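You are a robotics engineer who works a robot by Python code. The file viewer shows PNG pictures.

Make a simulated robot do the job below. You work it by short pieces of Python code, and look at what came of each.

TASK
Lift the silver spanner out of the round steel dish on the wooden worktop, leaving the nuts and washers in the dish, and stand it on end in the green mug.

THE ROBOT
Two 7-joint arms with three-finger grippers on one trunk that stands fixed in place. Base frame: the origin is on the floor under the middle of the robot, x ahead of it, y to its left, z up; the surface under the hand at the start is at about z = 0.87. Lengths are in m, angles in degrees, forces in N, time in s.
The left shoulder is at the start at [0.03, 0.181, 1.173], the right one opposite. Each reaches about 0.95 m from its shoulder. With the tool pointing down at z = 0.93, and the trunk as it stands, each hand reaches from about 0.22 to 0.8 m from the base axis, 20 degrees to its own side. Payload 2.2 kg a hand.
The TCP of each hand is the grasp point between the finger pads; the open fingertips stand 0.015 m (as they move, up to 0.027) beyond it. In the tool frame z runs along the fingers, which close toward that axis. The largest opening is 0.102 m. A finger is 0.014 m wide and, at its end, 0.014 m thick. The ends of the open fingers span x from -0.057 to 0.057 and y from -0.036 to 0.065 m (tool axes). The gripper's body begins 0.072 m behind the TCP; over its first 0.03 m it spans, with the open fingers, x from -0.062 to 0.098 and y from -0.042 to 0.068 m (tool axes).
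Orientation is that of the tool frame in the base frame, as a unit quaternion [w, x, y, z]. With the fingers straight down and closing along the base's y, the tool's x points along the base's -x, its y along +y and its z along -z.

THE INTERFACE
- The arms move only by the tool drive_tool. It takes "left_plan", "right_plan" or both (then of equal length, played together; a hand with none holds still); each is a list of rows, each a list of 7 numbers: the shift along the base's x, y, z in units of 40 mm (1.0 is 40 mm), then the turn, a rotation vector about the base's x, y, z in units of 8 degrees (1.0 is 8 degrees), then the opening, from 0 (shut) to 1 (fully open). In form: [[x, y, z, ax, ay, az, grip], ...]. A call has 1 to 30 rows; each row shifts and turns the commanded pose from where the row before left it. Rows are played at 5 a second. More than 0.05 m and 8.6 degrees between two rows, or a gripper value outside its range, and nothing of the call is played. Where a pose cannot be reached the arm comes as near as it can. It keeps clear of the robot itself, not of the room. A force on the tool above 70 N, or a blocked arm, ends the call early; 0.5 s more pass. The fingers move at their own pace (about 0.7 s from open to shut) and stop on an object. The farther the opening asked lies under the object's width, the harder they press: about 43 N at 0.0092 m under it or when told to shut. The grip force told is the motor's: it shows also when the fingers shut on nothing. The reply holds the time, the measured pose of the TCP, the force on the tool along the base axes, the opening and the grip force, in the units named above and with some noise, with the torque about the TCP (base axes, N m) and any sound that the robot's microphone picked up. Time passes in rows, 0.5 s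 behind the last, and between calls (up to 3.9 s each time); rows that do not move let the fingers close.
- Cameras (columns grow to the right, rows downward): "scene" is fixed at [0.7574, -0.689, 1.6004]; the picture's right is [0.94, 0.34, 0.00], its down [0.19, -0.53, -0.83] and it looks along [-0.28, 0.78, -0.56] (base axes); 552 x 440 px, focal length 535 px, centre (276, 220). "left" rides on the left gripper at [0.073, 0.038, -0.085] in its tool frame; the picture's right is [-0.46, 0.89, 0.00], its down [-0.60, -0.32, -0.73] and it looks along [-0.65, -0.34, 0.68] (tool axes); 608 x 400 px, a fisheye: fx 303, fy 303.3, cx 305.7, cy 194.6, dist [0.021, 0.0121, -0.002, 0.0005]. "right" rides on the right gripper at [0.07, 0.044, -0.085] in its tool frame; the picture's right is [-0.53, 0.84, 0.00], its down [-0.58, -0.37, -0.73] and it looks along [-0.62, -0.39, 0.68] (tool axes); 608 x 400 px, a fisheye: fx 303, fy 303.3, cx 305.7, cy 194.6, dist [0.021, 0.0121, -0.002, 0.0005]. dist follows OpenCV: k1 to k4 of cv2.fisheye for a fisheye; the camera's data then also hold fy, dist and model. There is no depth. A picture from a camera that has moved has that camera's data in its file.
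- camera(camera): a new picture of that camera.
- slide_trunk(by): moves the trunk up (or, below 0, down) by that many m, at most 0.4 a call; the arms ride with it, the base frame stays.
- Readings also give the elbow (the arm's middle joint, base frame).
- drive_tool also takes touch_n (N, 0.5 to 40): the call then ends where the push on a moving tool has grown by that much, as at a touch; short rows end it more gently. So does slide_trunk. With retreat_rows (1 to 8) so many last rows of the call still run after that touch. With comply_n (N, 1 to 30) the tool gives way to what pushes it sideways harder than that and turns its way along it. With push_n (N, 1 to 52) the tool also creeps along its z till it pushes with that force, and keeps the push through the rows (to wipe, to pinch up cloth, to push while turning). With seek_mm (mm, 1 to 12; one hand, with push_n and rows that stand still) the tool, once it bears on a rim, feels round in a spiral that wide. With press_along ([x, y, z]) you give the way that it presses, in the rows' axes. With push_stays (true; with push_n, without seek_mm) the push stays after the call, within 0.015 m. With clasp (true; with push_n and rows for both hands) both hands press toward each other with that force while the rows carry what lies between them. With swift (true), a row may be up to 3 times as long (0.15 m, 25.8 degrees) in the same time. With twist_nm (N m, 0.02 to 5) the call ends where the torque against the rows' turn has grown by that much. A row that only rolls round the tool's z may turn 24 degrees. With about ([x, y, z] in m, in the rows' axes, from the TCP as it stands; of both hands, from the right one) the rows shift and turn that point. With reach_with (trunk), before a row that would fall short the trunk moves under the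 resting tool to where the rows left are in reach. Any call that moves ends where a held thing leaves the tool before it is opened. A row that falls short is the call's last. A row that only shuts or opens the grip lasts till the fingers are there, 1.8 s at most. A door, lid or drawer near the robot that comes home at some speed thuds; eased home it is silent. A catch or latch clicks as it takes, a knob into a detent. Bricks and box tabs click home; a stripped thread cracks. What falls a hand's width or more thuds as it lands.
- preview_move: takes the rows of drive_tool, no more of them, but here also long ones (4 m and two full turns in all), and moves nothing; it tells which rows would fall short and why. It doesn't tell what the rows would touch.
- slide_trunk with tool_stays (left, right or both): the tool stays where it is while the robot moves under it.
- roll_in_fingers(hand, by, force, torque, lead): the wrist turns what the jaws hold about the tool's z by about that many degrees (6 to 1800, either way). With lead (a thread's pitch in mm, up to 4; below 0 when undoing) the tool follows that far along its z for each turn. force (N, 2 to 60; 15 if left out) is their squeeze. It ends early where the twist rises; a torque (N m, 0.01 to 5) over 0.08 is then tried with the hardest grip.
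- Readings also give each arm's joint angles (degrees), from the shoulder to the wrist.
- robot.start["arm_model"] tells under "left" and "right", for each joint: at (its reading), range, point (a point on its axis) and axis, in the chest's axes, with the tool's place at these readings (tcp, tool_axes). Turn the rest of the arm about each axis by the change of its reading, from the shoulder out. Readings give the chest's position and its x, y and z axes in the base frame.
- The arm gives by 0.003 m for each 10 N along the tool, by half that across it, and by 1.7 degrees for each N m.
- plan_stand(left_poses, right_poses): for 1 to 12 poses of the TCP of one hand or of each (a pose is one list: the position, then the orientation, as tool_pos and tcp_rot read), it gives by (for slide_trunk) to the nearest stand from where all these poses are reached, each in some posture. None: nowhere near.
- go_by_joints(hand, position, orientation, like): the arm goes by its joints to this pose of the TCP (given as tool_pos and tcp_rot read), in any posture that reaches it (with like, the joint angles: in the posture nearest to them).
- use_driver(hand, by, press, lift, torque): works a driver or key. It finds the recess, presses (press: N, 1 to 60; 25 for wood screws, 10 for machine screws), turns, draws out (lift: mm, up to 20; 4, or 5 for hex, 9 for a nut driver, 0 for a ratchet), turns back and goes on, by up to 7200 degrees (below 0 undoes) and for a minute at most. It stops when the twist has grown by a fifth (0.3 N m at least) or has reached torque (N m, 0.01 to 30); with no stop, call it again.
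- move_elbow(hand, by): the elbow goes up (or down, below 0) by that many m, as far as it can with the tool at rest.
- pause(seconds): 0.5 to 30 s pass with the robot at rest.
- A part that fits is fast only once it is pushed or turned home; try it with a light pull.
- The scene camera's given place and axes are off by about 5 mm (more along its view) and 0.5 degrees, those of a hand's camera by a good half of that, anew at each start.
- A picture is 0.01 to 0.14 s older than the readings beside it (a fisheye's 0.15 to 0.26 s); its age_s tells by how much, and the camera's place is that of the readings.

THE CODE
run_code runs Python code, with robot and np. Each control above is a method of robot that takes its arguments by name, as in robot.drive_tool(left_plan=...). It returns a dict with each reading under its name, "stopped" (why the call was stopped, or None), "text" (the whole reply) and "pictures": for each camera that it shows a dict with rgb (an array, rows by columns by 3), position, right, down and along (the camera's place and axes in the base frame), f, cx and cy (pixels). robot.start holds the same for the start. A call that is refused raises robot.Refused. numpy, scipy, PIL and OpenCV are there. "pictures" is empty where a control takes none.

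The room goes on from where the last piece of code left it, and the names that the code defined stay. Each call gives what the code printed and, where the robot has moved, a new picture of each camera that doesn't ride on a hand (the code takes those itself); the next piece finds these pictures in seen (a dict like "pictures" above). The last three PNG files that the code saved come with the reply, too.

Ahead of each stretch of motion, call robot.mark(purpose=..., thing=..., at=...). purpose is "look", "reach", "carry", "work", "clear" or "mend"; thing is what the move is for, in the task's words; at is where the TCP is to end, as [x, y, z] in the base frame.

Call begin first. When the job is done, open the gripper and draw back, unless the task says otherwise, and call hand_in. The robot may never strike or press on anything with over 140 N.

Request:
begin()

```text
The code runs in /workdir/runs/start0.
time_s: 0.0
left_tool_pos: [0.5129, 0.1781, 1.2479]
left_tcp_rot: [-0.001, 0.001, 1.0, 0.0]
left_force: [-0.5, 1.0, -1.4]
left_torque: [-0.01, -0.03, 0.01]
left_gripper_width: 0.1
left_grip_force: 0.0
left_joint angles: [-12.7, 14.8, 5.3, 85.9, -19.9, 79.2, 17.4]
left_elbow: [0.1714, 0.2687, 1.5087]
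right_tool_pos: [0.4844, -0.249, 1.2105]
right_tcp_rot: [-0.001, 0.0, 1.0, -0.001]
right_force: [-0.9, -0.6, -0.2]
right_torque: [0.0, -0.01, -0.02]
right_gripper_width: 0.0994
right_grip_force: 0.0
right_joint angles: [-3.8, 6.8, 10.0, 92.5, -21.0, 73.1, 10.3]
right_elbow: [0.14, -0.2955, 1.5064]
trunk travel left (down, up): [-0.257, 0.283]
chest position: [0.0026, -0.0008, 1.171]
chest axes: [[1.0, -0.0004, -0.0028], [0.0004, 1.0, 0.0002], [0.0028, -0.0002, 1.0]]
at 0 s; pictures: scene
```

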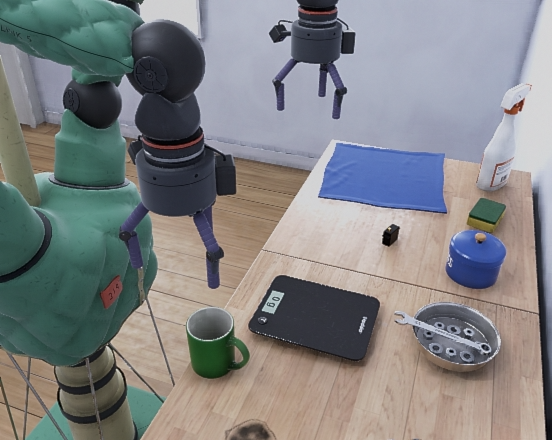

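```python
from PIL import Image
import cv2
print(robot.start.keys())
print(robot.start['arm_model'])
P={}
for c in ['scene','left','right']:
    r=robot.camera(camera=c)
    p=r['pictures'][c]; P[c]=p
    print(c,{k:v for k,v in p.items() if k!='rgb'})
    im=Image.fromarray(p['rgb']); im.resize((im.width*2,im.height*2),Image.LANCZOS).save(c+'.png')
```

```text
dict_keys(['stopped', 'text', 'time_s', 'left_tool_pos', 'left_tcp_rot', 'left_force', 'left_torque', 'left_gripper_width', 'left_grip_force', 'left_joint angles', 'left_elbow', 'right_tool_pos', 'right_tcp_rot', 'right_force', 'right_torque', 'right_gripper_width', 'right_grip_force', 'right_joint angles', 'right_elbow', 'trunk travel left (down, up)', 'chest position', 'chest axes', 'pictures', 'arm_model'])
{'left': {'at': [-12.75, 14.77, 5.31, 85.89, -19.93, 79.21, 17.36], 'range': [[-129.0, 129.0], [-84.0, 118.0], [-26.0, 95.0], [2.0, 147.0], [-164.0, 164.0], [-115.0, 115.0], [-172.0, 172.0]], 'point': [[0.0272, 0.124, -0.156], [0.0268, 0.1815, 0.0014], [0.0728, 0.2337, 0.1751], [0.1699, 0.2689, 0.3359], [0.2837, 0.2468, 0.3508], [0.5043, 0.1778, 0.3078], [0.5046, 0.1778, 0.2378]], 'axis': [[-0.0026, 0.3431, 0.9393], [0.2215, 0.9162, -0.334], [0.2215, 0.9162, -0.334], [0.2215, 0.9162, -0.334], [-0.9383, 0.2936, 0.1829], [0.2988, 0.9543, 0.0011], [-0.0045, 0.0003, 1.0]], 'slides': [False, False, False, False, False, False, False], 'tcp': [0.5053, 0.1777, 0.0793], 'tool_axes': [[-1.0, 0.0005, -0.0045], [0.0005, 1.0, -0.0003], [0.0045, -0.0003, -1.0]]}, 'right': {'at': [-3.76, 6.81, 9.98, 92.53, -20.95, 73.08, 10.34], 'range': [[-129.0, 129.0], [-84.0, 118.0], [-26.0, 95.0], [2.0, 147.0], [-164.0, 164.0], [-115.0, 115.0], [-172.0, 172.0]], 'point': [[0.0272, -0.1236, -0.1559], [0.0268, -0.181, 0.0015], [0.0484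, -0.2433, 0.1766], [0.1383, -0.2954, 0.337], [0.2549, -0.288, 0.3393], [0.4764, -0.2477, 0.2719], [0.4768, -0.2477, 0.2019]], 'axis': [[0.0026, 0.3427, -0.9395], [-0.0665, 0.9374, 0.3418], [-0.0665, 0.9374, 0.3418], [-0.0665, 0.9374, 0.3418], [0.9425, 0.1714, -0.2869], [-0.1792, 0.9838, -0.0008], [0.0045, 0.0, -1.0]], 'slides': [False, False, False, False, False, False, False], 'tcp': [0.4775, -0.2477, 0.0434], 'tool_axes': [[-1.0, 0.0003, -0.0045], [0.0003, 1.0, 0.0], [0.0045, 0.0, -1.0]]}}
scene {'position': array([ 0.7574, -0.689 ,  1.6004]), 'right': array([0.9401, 0.3408, 0.    ]), 'down': array([ 0.1914, -0.5279, -0.8274]), 'along': array([-0.282 ,  0.7779, -0.5616]), 'f': 534.6, 'cx': 276.0, 'cy': 220.0, 'age_s': 0.113}
left {'position': array([0.4418, 0.2155, 1.3318]), 'right': array([ 0.468 ,  0.8837, -0.0022]), 'down': array([ 0.6043, -0.3183,  0.7304]), 'along': array([ 0.6448, -0.3432, -0.683 ]), 'f': 303.0, 'cx': 305.7, 'cy': 194.6, 'fy': 303.3, 'dist': array([ 0.021 ,  0.0121, -0.002 ,  0.0005]), 'model': 'fisheye', 'age_s': 0.217}
right {'position': array([ 0.4134, -0.2039,  1.2953]), 'right': array([ 0.5346,  0.8451, -0.0018]), 'down': array([ 0.5788, -0.3646,  0.7293]), 'along': array([ 0.6158, -0.391 , -0.6841]), 'f': 303.0, 'cx': 305.7, 'cy': 194.6, 'fy': 303.3, 'dist': array([ 0.021 ,  0.0121, -0.002 ,  0.0005]), 'model': 'fisheye', 'age_s': 0.167}
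at 0 s; pictures: scene.png, left.png, right.png
```

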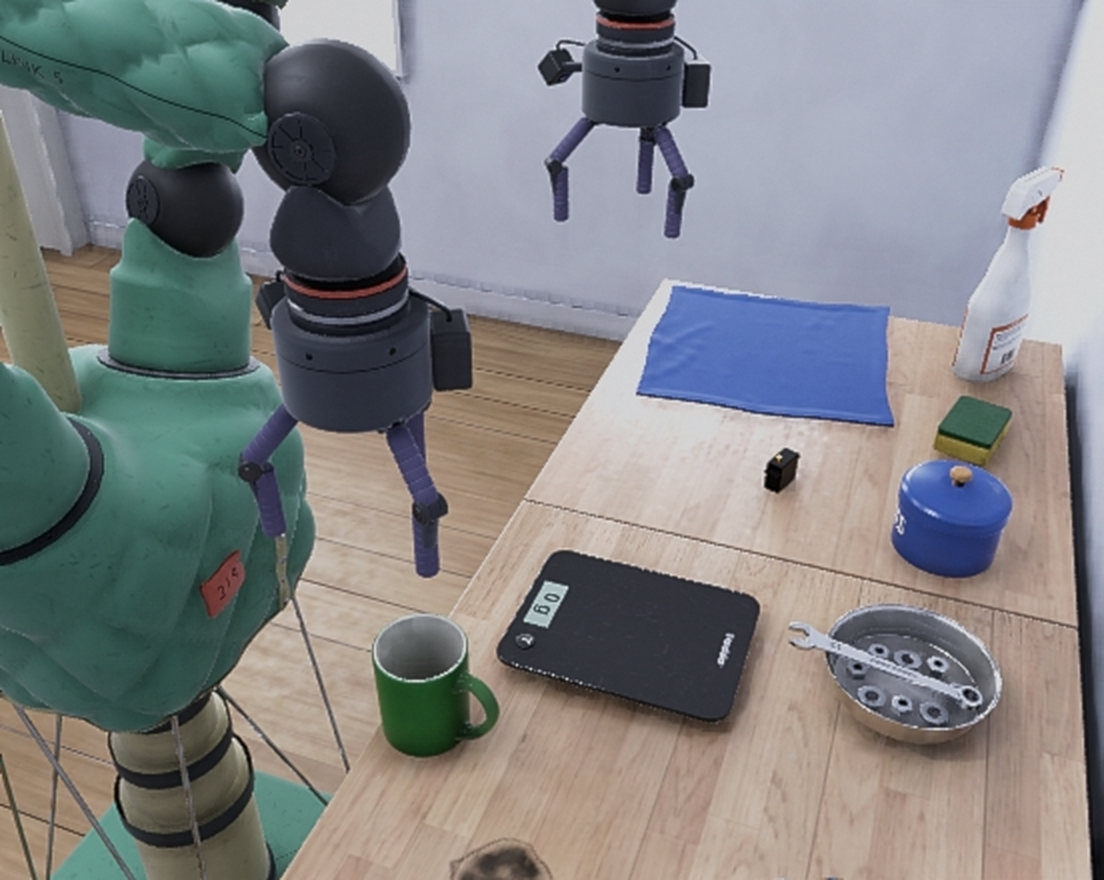

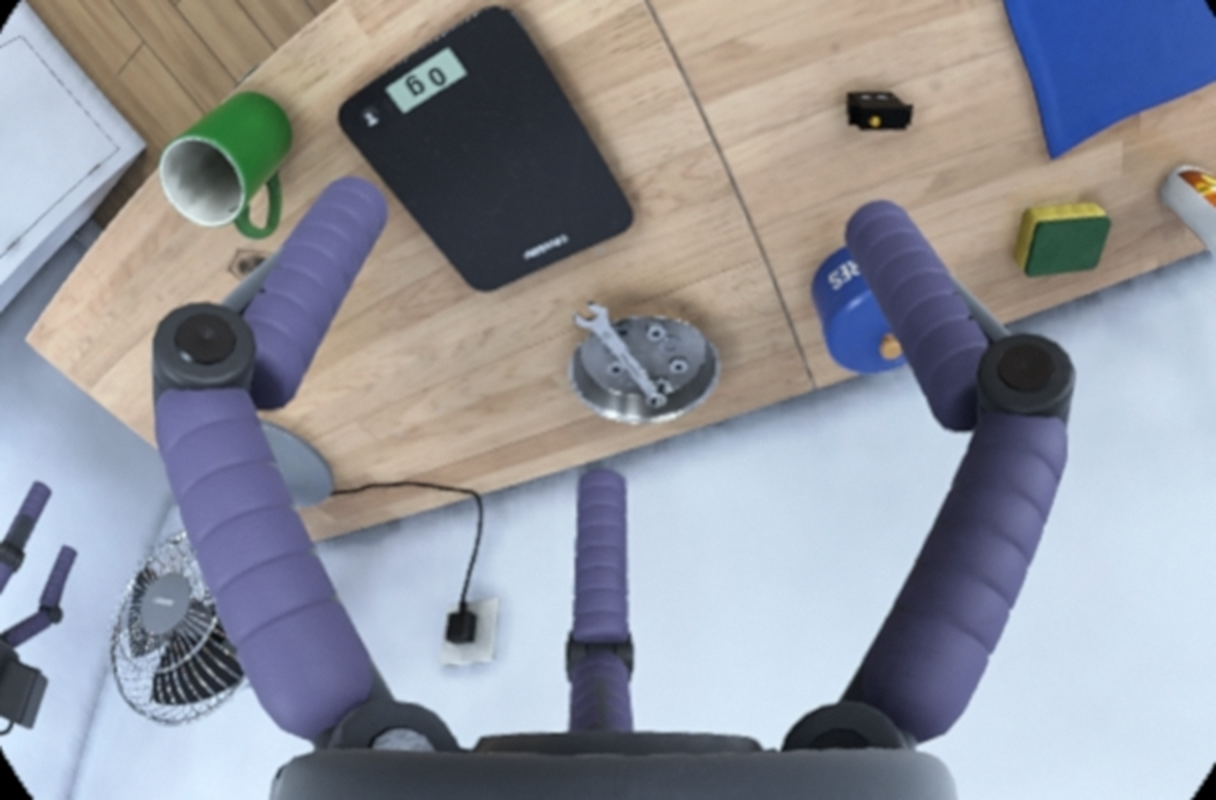

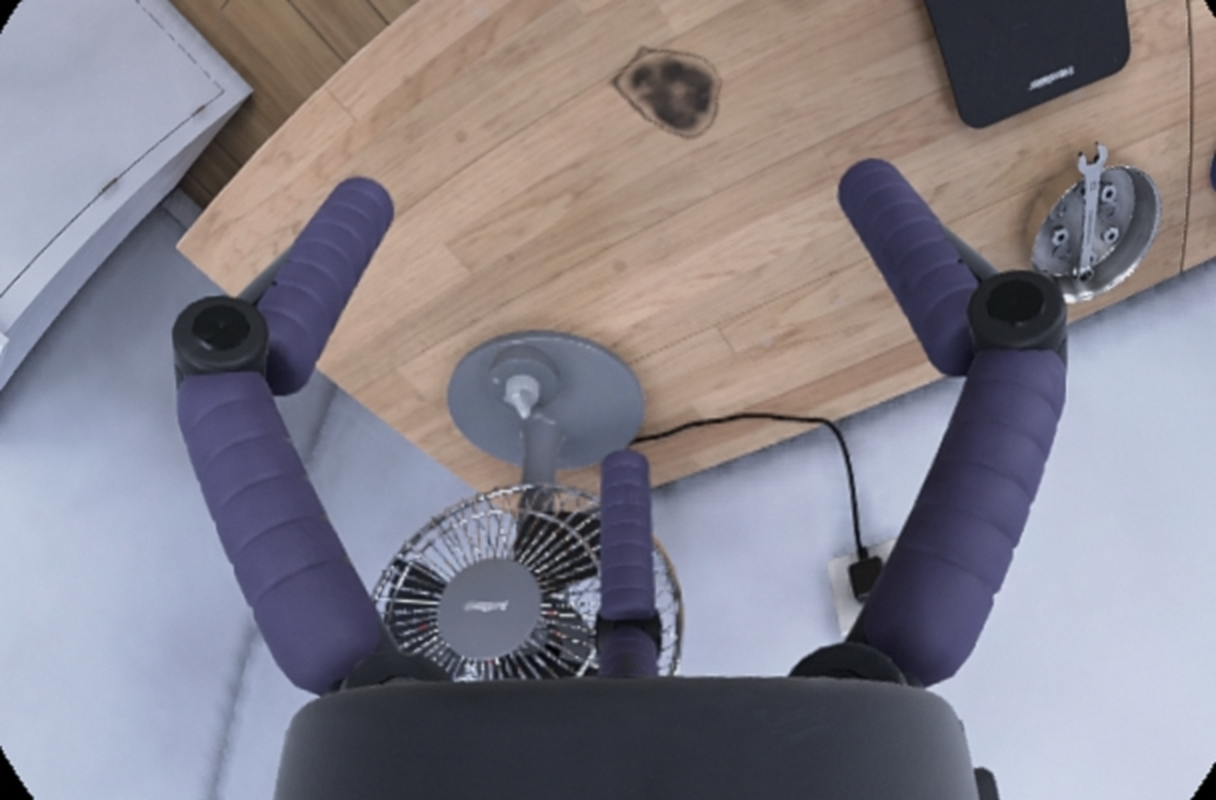

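```python
def ray(p,u,v):
    if p.get('model')=='fisheye':
        K=np.array([[p['f'],0,p['cx']],[0,p['fy'],p['cy']],[0,0,1.]])
        xd=np.array([(u-p['cx'])/p['f'],(v-p['cy'])/p['fy']]); td=np.linalg.norm(xd); th=td; k=p['dist']
        for i in range(20):
            f=th*(1+k[0]*th**2+k[1]*th**4+k[2]*th**6+k[3]*th**8)-td
            th-=f/(1+3*k[0]*th**2+5*k[1]*th**4+7*k[2]*th**6+9*k[3]*th**8)
        d=np.array([*(xd/max(td,1e-9)*np.sin(th)),np.cos(th)])
    else:
        d=np.array([(u-p['cx'])/p['f'],(v-p['cy'])/p['f'],1])
    w=d[0]*np.array(p['right'])+d[1]*np.array(p['down'])+d[2]*np.array(p['along'])
    return np.array(p['position'],float),w/np.linalg.norm(w)
def proj(p,X):
    X=np.array(X,float)-p['position']
    x,y,z=X@p['right'],X@p['down'],X@p['along']
    if p.get('model')=='fisheye':
        r=np.hypot(x,y); th=np.arctan2(r,z);k=p['dist']
        td=th*(1+k[0]*th**2+k[1]*th**4+k[2]*th**6+k[3]*th**8)
        return np.array([p['cx']+p['f']*td*x/r,p['cy']+p['fy']*td*y/r])
    return np.array([p['cx']+p['f']*x/z,p['cy']+p['f']*y/z])
def onz(p,u,v,z):
    o,d=ray(p,u,v); return o+d*(z-o[2])/d[2]
def tri(obs):
    A=np.zeros((3,3));b=np.zeros(3);R=[]
    for p,u,v in obs:
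        o,d=ray(p,u,v);M=np.eye(3)-np.outer(d,d);A+=M;b+=M@o;R.append((o,M))
    X=np.linalg.solve(A,b)
    return X,[round(float(np.linalg.norm(M@(X-o))),4) for o,M in R]
from PIL import ImageDraw
def crop(p,box,name,s=8,pts=(),step=10):
    x0,y0,x1,y1=box
    im=Image.fromarray(p['rgb']).crop(box).resize(((x1-x0)*s,(y1-y0)*s),Image.BICUBIC)
    d=ImageDraw.Draw(im)
    for x in range((x0//step+1)*step,x1,step):
        X=(x-x0+.5)*s; d.line([X,0,X,8],fill='red'); d.text((X-8,10),str(x),fill='red')
    for y in range((y0//step+1)*step,y1,step):
        Y=(y-y0+.5)*s; d.line([0,Y,8,Y],fill='red'); d.text((10,Y-5),str(y),fill='red')
    for q in pts:
        X=(q[0]-x0+.5)*s;Y=(q[1]-y0+.5)*s; d.ellipse([X-1.5,Y-1.5,X+1.5,Y+1.5],fill='red')
    im.save(name)
crop(P['scene'],(385,285,515,385),'a.png')
crop(P['left'],(270,135,375,225),'b.png',10)
crop(P['right'],(500,60,600,160),'c.png',10)
```

```text
at 0 s; pictures: a.png, b.png, c.png
```

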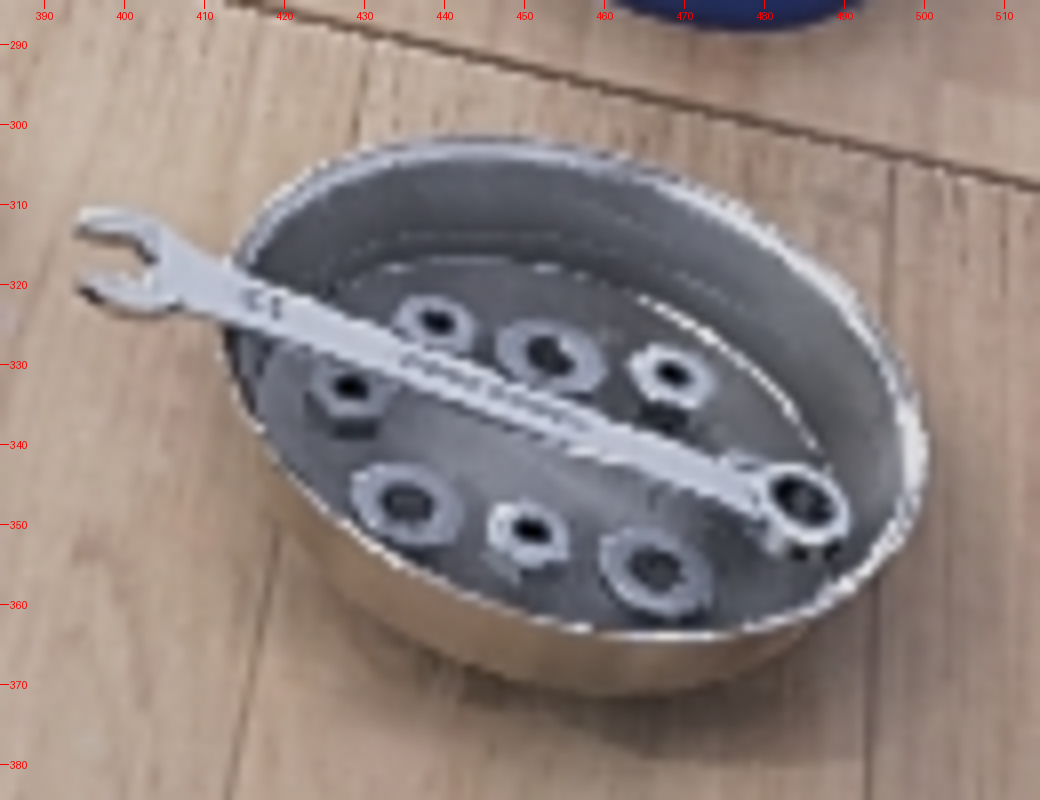

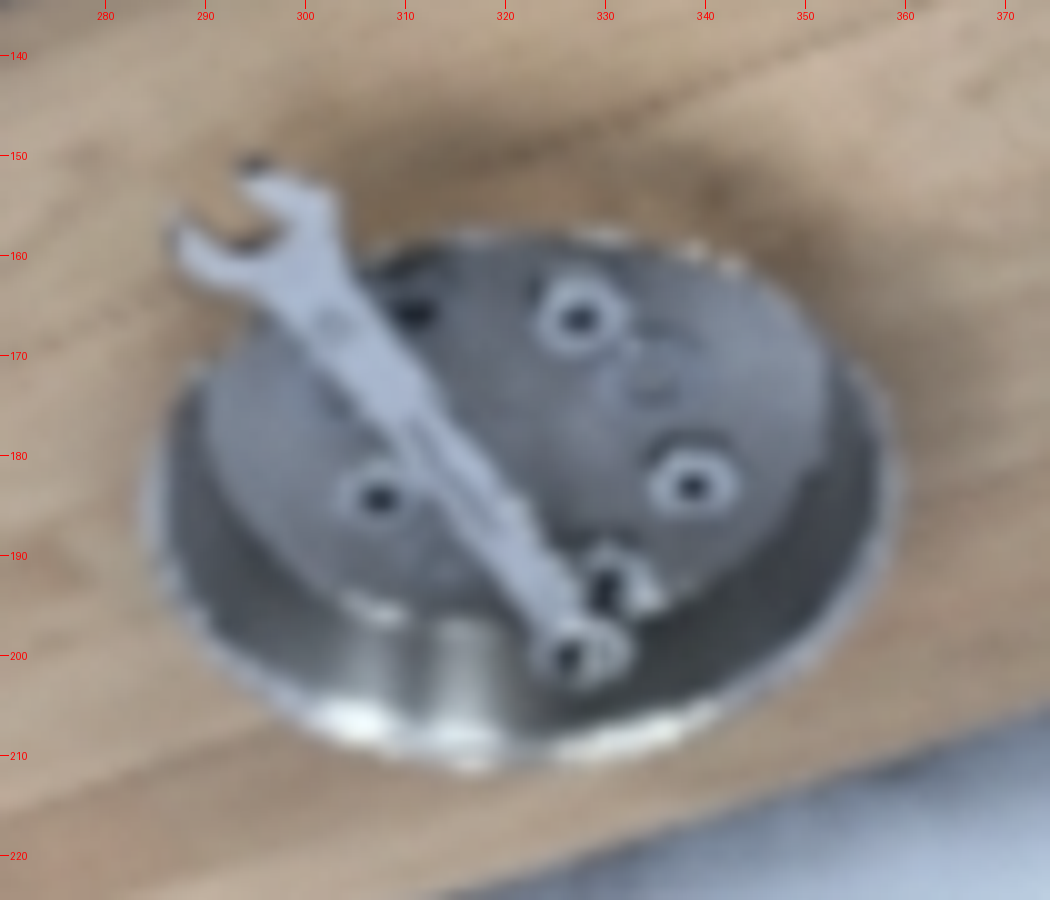

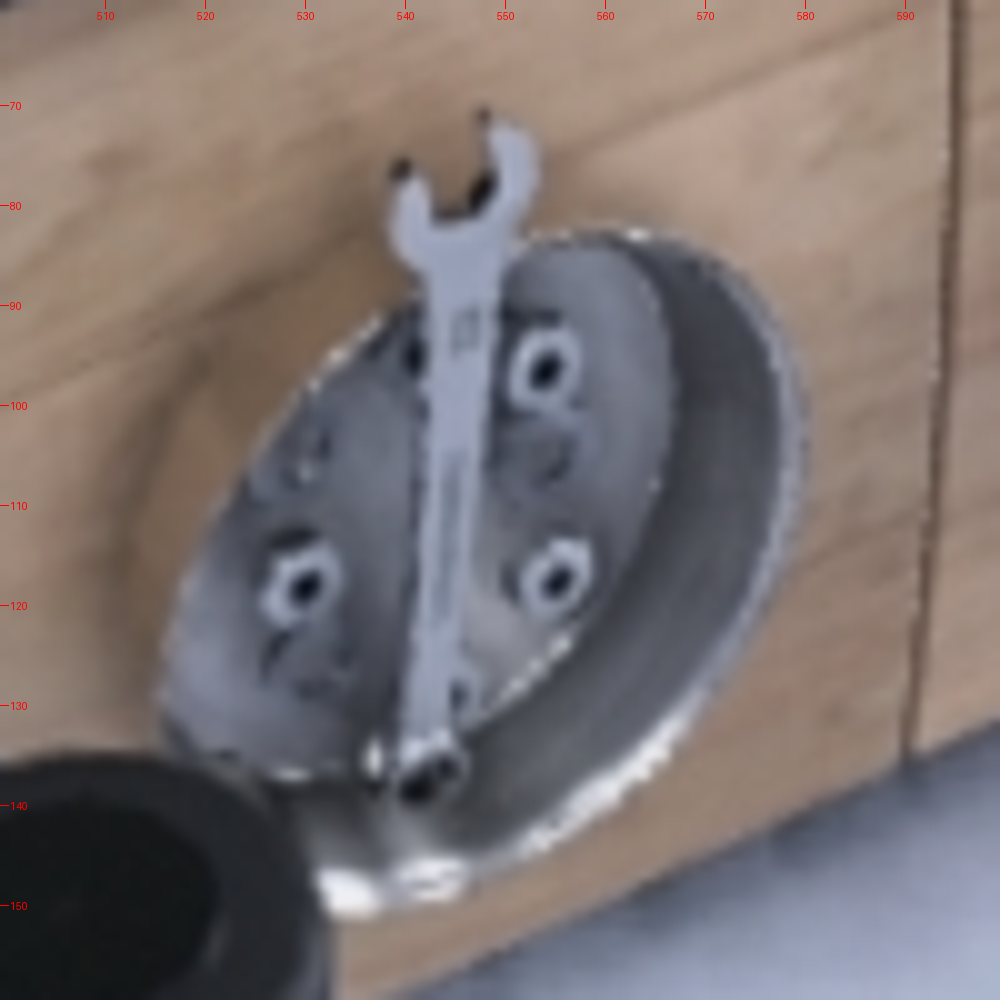

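```python
S,L,Rr=P['scene'],P['left'],P['right']
pts={'ring':[(485,347),(327.3,199.8),(542.5,137.3)],
'throat':[(404.3,317.8),(295.5,159.5),(545.3,81.2)],
'13':[(417.5,322.3),(303,166.8),(546,92.5)],
'tipA':[(394.5,311.5),(294,152.2),(548.5,72.3)],
'tipB':[(394.5,319.5),(287,157.5),(540.2,77.5)],
'nut1':[(439,324.8),(327.5,166.3),(554,96.3)],
'nut2':[(468.5,331),(338.8,183),(555.2,117.5)],
'nut3':[(450.7,350.6),(307.5,184.3),(530,118.2)]}
for k,v in pts.items():
    o=[(S,*v[0]),(L,*v[1]),(Rr,*v[2])]
    X,e=tri(o); print(k,X.round(4),e, tri(o[1:])[0].round(4))
crop(S,(175,295,260,390),'a.png',10)
crop(L,(70,35,160,130),'b.png',10)
```

```text
ring [0.8773 0.0353 0.9028] [0.0012, 0.0038, 0.0042] [0.8741 0.0355 0.9057]
throat [0.7365 0.0373 0.9211] [0.0008, 0.0034, 0.0041] [0.7361 0.037  0.921 ]
13 [0.7608 0.0389 0.9176] [0.0003, 0.0032, 0.003] [0.7609 0.0389 0.9176]
tipA [0.7186 0.0435 0.9245] [0.0008, 0.0033, 0.0033] [0.72   0.0433 0.9227]
tipB [0.7227 0.0265 0.9233] [0.0014, 0.0044, 0.0032] [0.724  0.0268 0.9225]
nut1 [0.7988 0.0713 0.8941] [0.0006, 0.004, 0.0036] [0.7988 0.0715 0.8945]
nut2 [0.8501 0.073  0.8945] [0.0004, 0.004, 0.0038] [0.8496 0.0731 0.8952]
nut3 [0.8242 0.0149 0.8944] [0.0008, 0.0038, 0.0034] [0.8239 0.0151 0.8951]
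at 0 s; pictures: a.png, b.png
```

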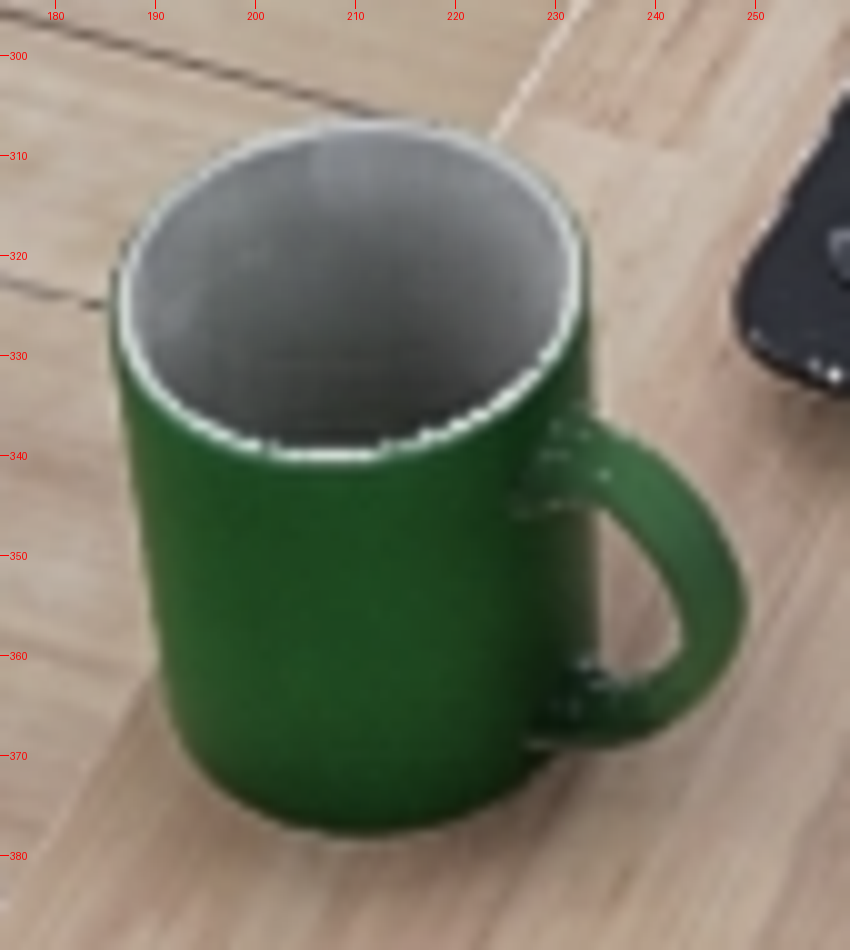

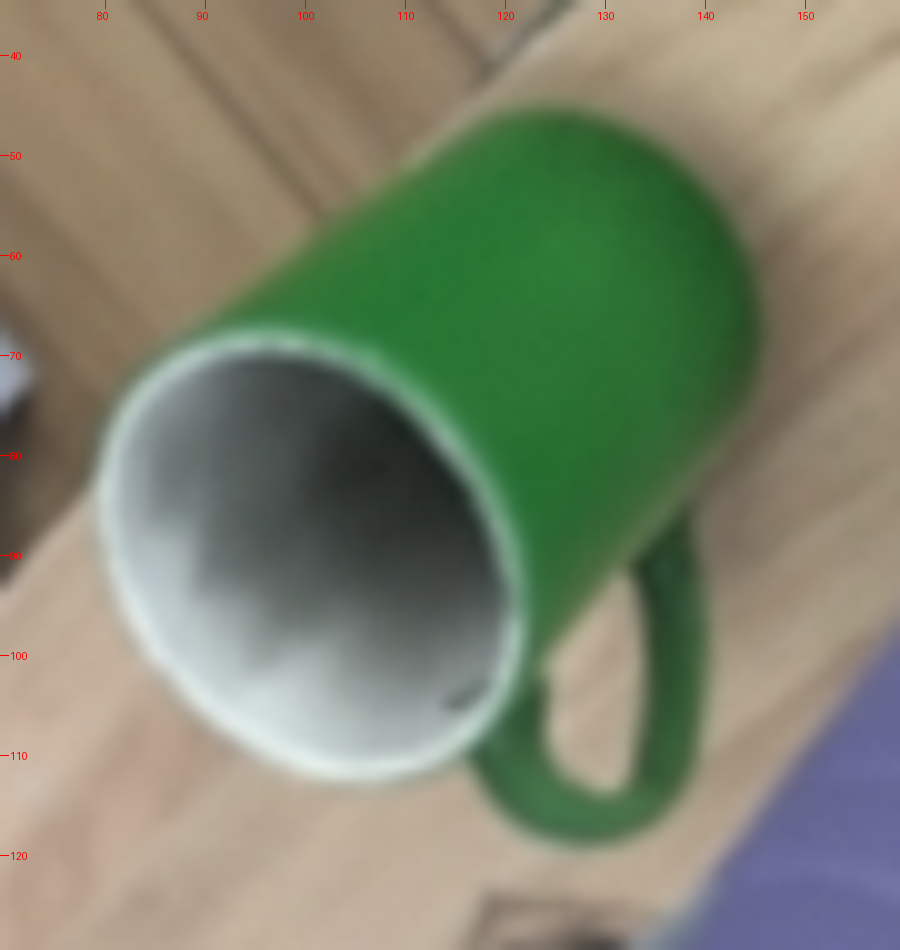

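```python
from scipy.optimize import least_squares
from scipy.spatial.transform import Rotation as Rot
def fitcirc(obs,x0):
    def f(x):
        return np.concatenate([[np.linalg.norm(onz(p,u,v,x[2])[:2]-x[:2])-x[3] for u,v in uv] for p,uv in obs])
    s=least_squares(f,x0); return s.x.round(4),np.abs(s.fun).max().round(4)
def c2(box,s,l): return [(box[0]+a/s-.5,box[1]+b/s-.5) for a,b in l]
mS=c2((175,295),10,[(125,300),(165,195),(260,140),(375,122),(490,150),(560,215),(575,270),(545,360),(450,428),(330,455),(220,432),(150,375)])
mL=c2((70,35),10,[(105,490),(130,405),(200,352),(275,338),(370,365),(460,450),(510,560),(512,660),(460,745),(360,772),(250,735),(160,650),(118,570)])
print('mug',fitcirc([(S,mS),(L,mL)],[.47,-.13,.97,.04]))
dS=c2((385,285),8,[(228,330),(245,250),(320,180),(480,143),(620,165),(760,232),(870,335),(918,450),(890,540),(800,610),(660,636),(500,606),(370,545),(262,435)])
dL=c2((270,135),10,[(150,510),(190,385),(450,240),(600,235),(730,265),(850,360),(893,480),(860,590),(760,685),(620,745),(470,757),(330,720),(210,640)])
dR=c2((500,60),10,[(165,690),(230,500),(340,355),(560,237),(640,235),(740,290),(795,400),(785,550),(720,690),(620,795),(430,885),(350,895)])
print('dish',fitcirc([(S,dS),(L,dL),(Rr,dR)],[.82,.04,.91,.07]))
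print('nut4',tri([(S,428.3,332.7),(L,311,165.8),(Rr,541.5,95)]))
print('nut5',tri([(L,330,193.3),(Rr,545,129)]))
for n,uv in dict(w1=(453,329),w2=(435,347.5),w3=(466.3,355.5)).items(): print(n,onz(S,*uv,0.887))
crop(S,(235,240,415,375),'a.png',6)
crop(L,(160,0,340,150),'b.png',6)
crop(Rr,(450,0,608,150),'c.png',6)
```

```text
mug (array([ 0.4415, -0.1321,  0.9682,  0.0373]), np.float64(0.0031))
dish (array([0.8258, 0.0447, 0.9125, 0.0728]), np.float64(0.0076))
nut4 (array([0.78299137, 0.04367043, 0.8946885 ]), [0.0006, 0.0037, 0.0031])
nut5 (array([0.86437083, 0.04631081, 0.89877799]), [0.0045, 0.0045])
w1 [0.82410111 0.07598003 0.887     ]
w2 [0.79805656 0.01916092 0.887     ]
w3 [0.85096173 0.01894163 0.887     ]
at 0 s; pictures: a.png, b.png, c.png
```

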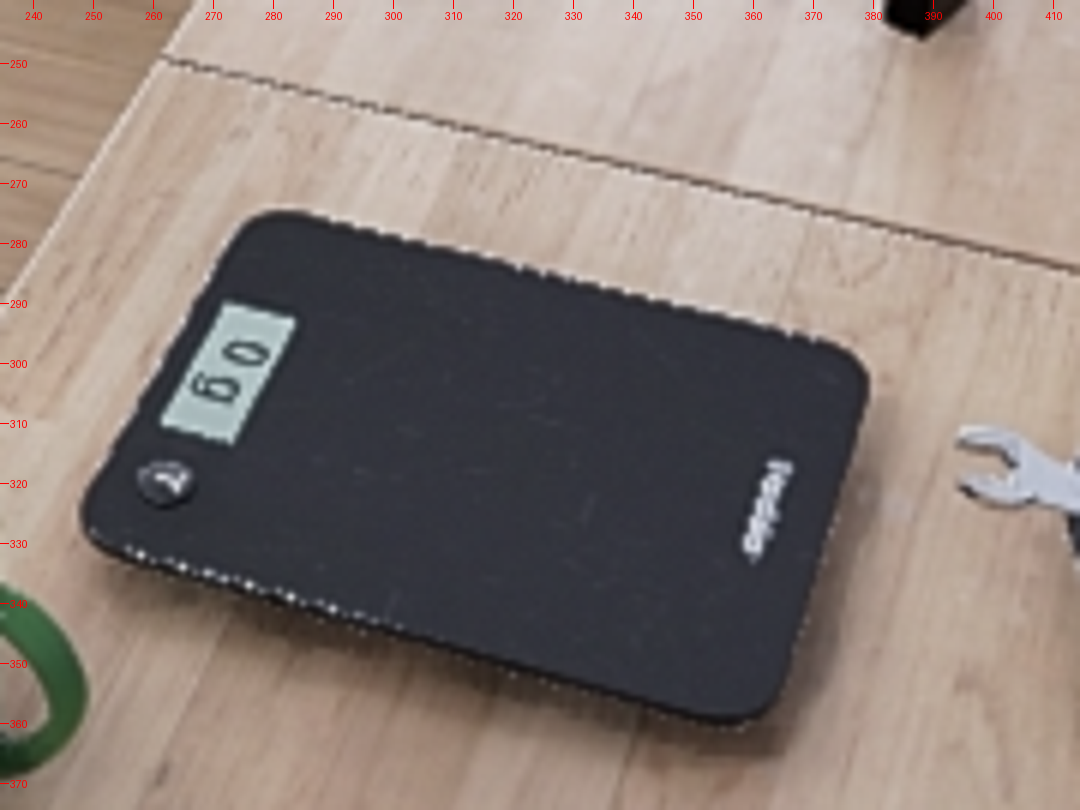

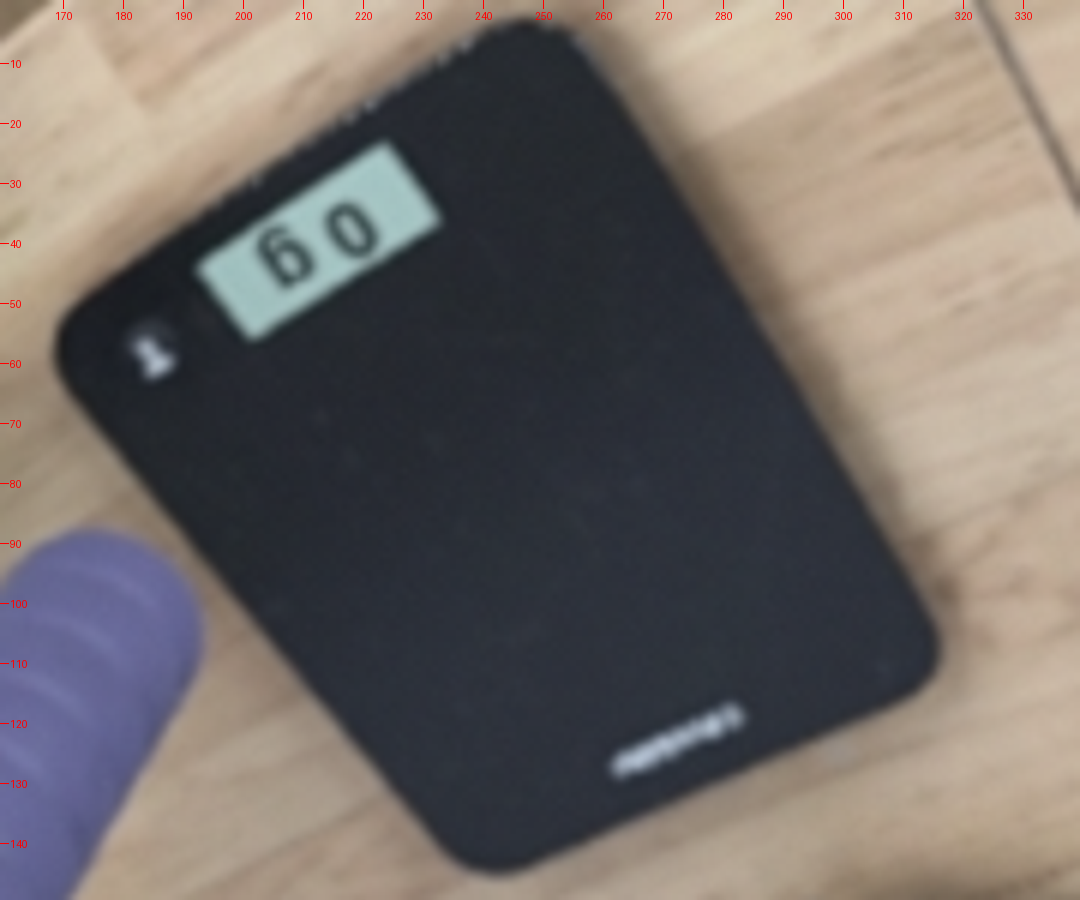

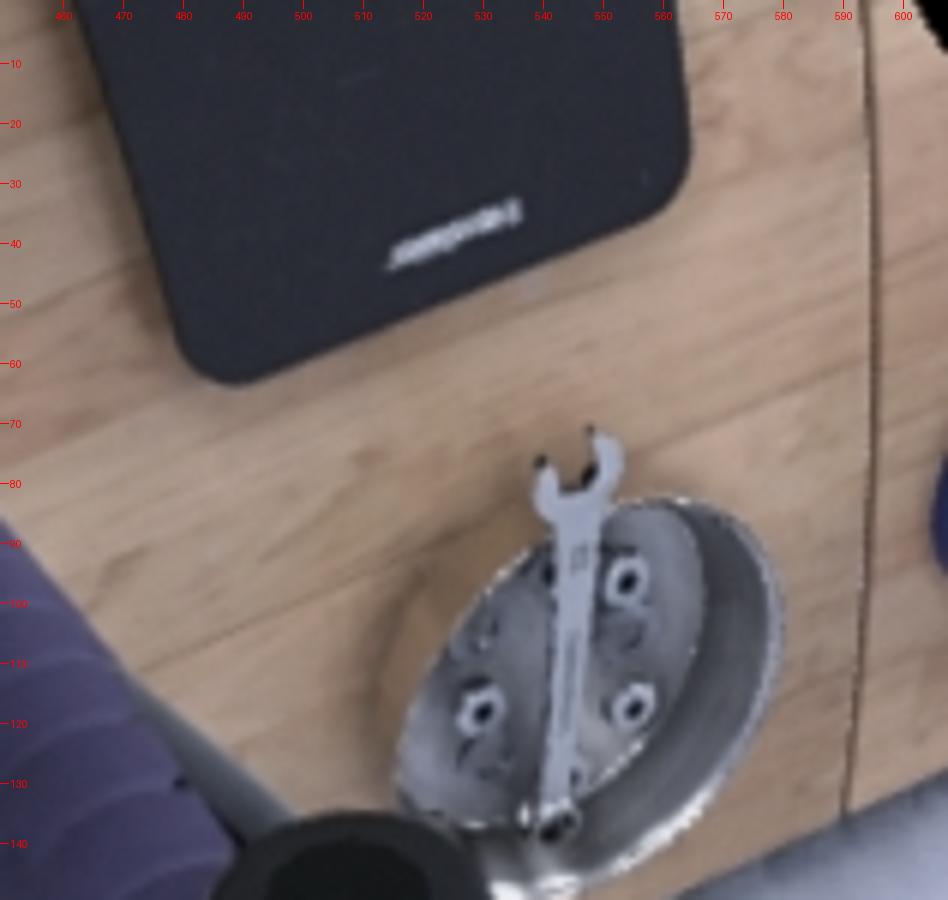

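```python
def adj(p,x):
    q=dict(p); R=np.array([p['right'],p['down'],p['along']]).T
    R2=R@Rot.from_rotvec(x[3:6]).as_matrix()
    q['position']=p['position']+R@x[:3]; q['right'],q['down'],q['along']=R2.T
    return q
F={k:{'S':v[0],'L':v[1],'R':v[2]} for k,v in pts.items()}
F['nut4']={'S':(428.3,332.7),'L':(311,165.8),'R':(541.5,95)}
a=c2((235,240),6,[(224,301),(298,318),(234,446),(159,427)]); b=c2((160,0),6,[(387,140),(444,221),(250,343),(193,268)])
for i in range(4): F['lcd%d'%i]={'S':a[i],'L':b[i]}
F['logo']={'S':c2((235,240),6,[(767,509)])[0],'L':c2((160,0),6,[(678,742)])[0],'R':c2((450,0),6,[(456,235)])[0]}
F['spot']={'S':c2((235,240),6,[(897,510)])[0],'L':c2((160,0),6,[(840,752)])[0],'R':c2((450,0),6,[(533,287)])[0]}
F['corner']={'L':(12.5,171),'R':(88,122.5)}
F['seam']={'S':(539,313.5),'L':(407,194),'R':(590,136)}
F['knob']={'S':(480.3,236.5),'L':(446,173)}
views={'S':(S,0),'L':(L,1),'R':(Rr,2)}
def BA(F,views,extra=None):
    keys=list(F); X0=[tri([(views[c][0],*uv) for c,uv in F[k].items()])[0] for k in keys]
    sig=np.array([.004,.004,.008,*[np.radians(.4)]*3]+[.002,.002,.003,*[np.radians(.3)]*3]*2)
    def f(x):
        r=[x[:18]/sig]; V={c:adj(p,x[6*i:6*i+6]) for c,(p,i) in views.items()}
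        for j,k in enumerate(keys):
            for c,uv in F[k].items(): r.append((proj(V[c],x[22+3*j:25+3*j])-uv)/0.6)
        m=x[18:22]
        for c,uvs in (('S',mS),('L',mL)):
            r.append(np.array([np.linalg.norm(onz(V[c],u,v,m[2])[:2]-m[:2])-m[3] for u,v in uvs])/0.0012)
        return np.concatenate(r)
    s=least_squares(f,np.concatenate([np.zeros(18),[.44,-.13,.968,.037],np.ravel(X0)]),loss='soft_l1',x_scale=0.003)
    x=s.x
    return x[:18].reshape(3,6),x[18:22],{k:x[22+3*j:25+3*j] for j,k in enumerate(keys)},s
C,mug,X,s=BA(F,views)
np.set_printoptions(precision=4,suppress=True,linewidth=150)
print(C[:,:3],np.degrees(C[:,3:]),mug,s.cost,np.abs(s.fun).max())
for k in X: print(k,X[k])
S2,L2,R2=adj(S,C[0]),adj(L,C[1]),adj(Rr,C[2])
print('dish',fitcirc([(S2,dS),(L2,dL),(R2,dR)],[.82,.04,.91,.07]))
R0=np.diag([-1.,1,-1])
def quat(R):
    q=Rot.from_matrix(R).as_quat(); return [q[3],*q[:3]]
for al in (0,5,10,15):
    R=Rot.from_euler('y',-al,degrees=True).as_matrix()@R0
    print(al,R[:,2],robot.plan_stand(left_poses=[[0.785,0.034,0.925,*quat(R)]])['text'])
```

```text
[[-0.      0.0008  0.0012]
 [-0.0002 -0.0013  0.0002]
 [ 0.0002  0.0015 -0.0006]] [[-0.1357  0.2105 -0.1053]
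 [ 0.2325  0.1807 -0.1129]
 [-0.0993 -0.1584  0.2629]] [ 0.4427 -0.1319  0.9648  0.0374] 8.53200521239414 1.311943408602474
ring [0.8822 0.0362 0.8989]
throat [0.7399 0.0382 0.9177]
13 [0.7646 0.0399 0.9141]
tipA [0.7222 0.0445 0.9209]
tipB [0.7261 0.0274 0.9197]
nut1 [0.803  0.0726 0.8903]
nut2 [0.8546 0.0742 0.8907]
nut3 [0.8284 0.0157 0.8907]
nut4 [0.7869 0.0447 0.891 ]
lcd0 [0.4822 0.06   0.888 ]
lcd1 [0.5075 0.0603 0.8881]
lcd2 [ 0.5074 -0.0022  0.8875]
lcd3 [ 0.4822 -0.0022  0.8874]
logo [0.6707 0.029  0.8869]
spot [0.7072 0.0623 0.8679]
corner [ 0.4029 -0.6802  0.8815]
seam [0.9836 0.1946 0.8672]
knob [0.8521 0.2779 0.9621]
dish (array([0.8302, 0.0469, 0.9089, 0.0731]), np.float64(0.0034))
0 [ 0.  0. -1.] by: None
5 [ 0.0872  0.     -0.9962] by: None
10 [ 0.1736  0.     -0.9848] by: None
15 [ 0.2588  0.     -0.9659] by: None
at 0 s; pictures: scene
```

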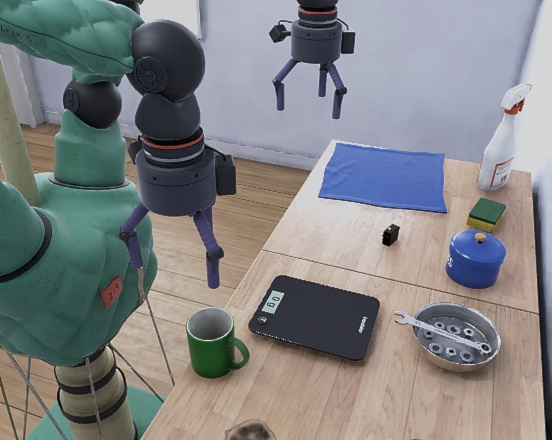

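```python
def RofQ(q): return Rot.from_quat([*q[1:],q[0]]).as_matrix()
st=robot.start
def row(p0,Ra,p1,Rb,g): return [*((np.array(p1)-p0)/0.04),*(np.degrees(Rot.from_matrix(Rb@Ra.T).as_rotvec())/8),g]
pl=np.array(st['left_tool_pos']);Rl=RofQ(st['left_tcp_rot'])
pr=np.array(st['right_tool_pos']);Rrt=RofQ(st['right_tcp_rot'])
Ry=lambda a:Rot.from_euler('y',a,degrees=True).as_matrix()
Rz=lambda a:Rot.from_euler('z',a,degrees=True).as_matrix()
Rx=lambda a:Rot.from_euler('x',a,degrees=True).as_matrix()
for x in (0.74,0.79):
  for al in (0,10,20,30):
    R=Ry(-al)@R0
    print(x,al,robot.plan_stand(left_poses=[[x,0.034,0.925,*quat(R)]])['text'],'|',robot.preview_move(left_plan=[row(pl,Rl,[x,.034,.925],R,.5)])['text'])
```

```text
0.74 0 by: None | every row is in reach
0.74 10 by: 0.0 | every row is in reach
0.74 20 by: 0.0 | every row is in reach
0.74 30 by: 0.0 | every row is in reach
0.79 0 by: None | left hand would fall short: row 1 (row 1: the arm is stretched; short by 0.068 m and 0.0 degrees; no clear posture reaches the last pose from here; it does with the tool turned by [0.0, -30.0, 0.0] degrees about the base axes; with reach_with the robot looks for a place from which the rows are in reach)
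0.79 10 by: None | left hand would fall short: row 1 (row 1: the arm is stretched; short by 0.009 m and 0.0 degrees; no clear posture reaches the last pose from here; it does with the tool turned by [0.0, -30.0, 0.0] degrees about the base axes; with reach_with the robot looks for a place from which the rows are in reach)
0.79 20 by: None | every row is in reach
0.79 30 by: 0.0 | every row is in reach
at 0 s; pictures: scene
```

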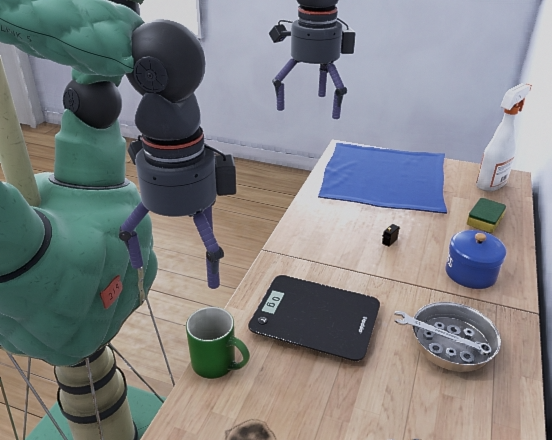

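```python
AM=st['arm_model']
def fk(h,q,rd=st,allp=False):
    m=AM[h]; R=np.eye(3);t=np.zeros(3);ps=[]
    for i in range(7):
        p=np.array(m['point'][i]);a=np.array(m['axis'][i]);a=a/np.linalg.norm(a)
        ps.append(R@p+t)
        Ri=Rot.from_rotvec(a*np.radians(q[i]-m['at'][i])).as_matrix()
        t=t+R@(p-Ri@p);R=R@Ri
    Cc=np.array(rd['chest axes']).T;c=np.array(rd['chest position'])
    o=(c+Cc@(R@m['tcp']+t),Cc@R@np.array(m['tool_axes']).T)
    return o+([c+Cc@p for p in ps],) if allp else o
def ik(h,p,R,q0):
    rg=np.array(AM[h]['range'])
    def f(q):
        a,b=fk(h,q); return np.concatenate([(a-p)*1000,np.degrees(Rot.from_matrix(b@R.T).as_rotvec())*3,(q-q0)*0.01])
    s=least_squares(f,np.clip(q0,rg[:,0]+.1,rg[:,1]-.1),bounds=(rg[:,0],rg[:,1])); return s.x.round(1),np.linalg.norm(s.fun[:6]).round(1)
q0=np.array(AM['left']['at'])
print(fk('left',q0)[0])
for al in (12,14,16,18,20,22):
    R=Ry(-al)@R0; p=np.array([.801,.035,.901])-0.0195*R[:,2]
    pre=p-0.05*R[:,2]
    print(al,p,ik('left',p,R,q0),robot.preview_move(left_plan=[row(pl,Rl,pre,R,.5),row(pre,R,p,R,.4),[0,0,1,0,0,0,0]])['text'])
# zoom fingers
crop(S,(105,130,250,300),'a.png',6)
crop(S,(260,0,365,130),'b.png',8)
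```

```text
[0.5082 0.1767 1.2489]
12 [0.7969 0.035  0.9201] (array([ -9.9,  96.1, -11.5,  17.8, -23. ,  68.6,  14.3]), np.float64(5.6)) left hand would fall short: row 2, 3 (row 2: the arm is stretched; short by 0.013 m and 0.0 degrees; no clear posture reaches the last pose from here; it does with the tool turned by [0.0, -30.0, 0.0] degrees about the base axes; with reach_with the robot looks for a place from which the rows are in reach)
14 [0.7963 0.035  0.9199] (array([-10. ,  95.9, -11.3,  18.1, -23.6,  67.7,  14.8]), np.float64(0.6)) every row is in reach
16 [0.7956 0.035  0.9197] (array([-10.1,  85.7,  -4.7,  29.7, -25.9,  58.7,  18.8]), np.float64(0.0)) every row is in reach
18 [0.795  0.035  0.9195] (array([-10.2,  81. ,  -1.6,  35.1, -27.9,  53.4,  21.5]), np.float64(0.0)) every row is in reach
20 [0.7943 0.035  0.9193] (array([-10.2,  77.6,   0.9,  39.1, -30.1,  49. ,  24. ]), np.float64(0.0)) every row is in reach
22 [0.7937 0.035  0.9191] (array([-10.2,  74.7,   3.1,  42.3, -32.5,  45. ,  26.6]), np.float64(0.0)) every row is in reach
at 0 s; pictures: scene, a.png, b.png
```

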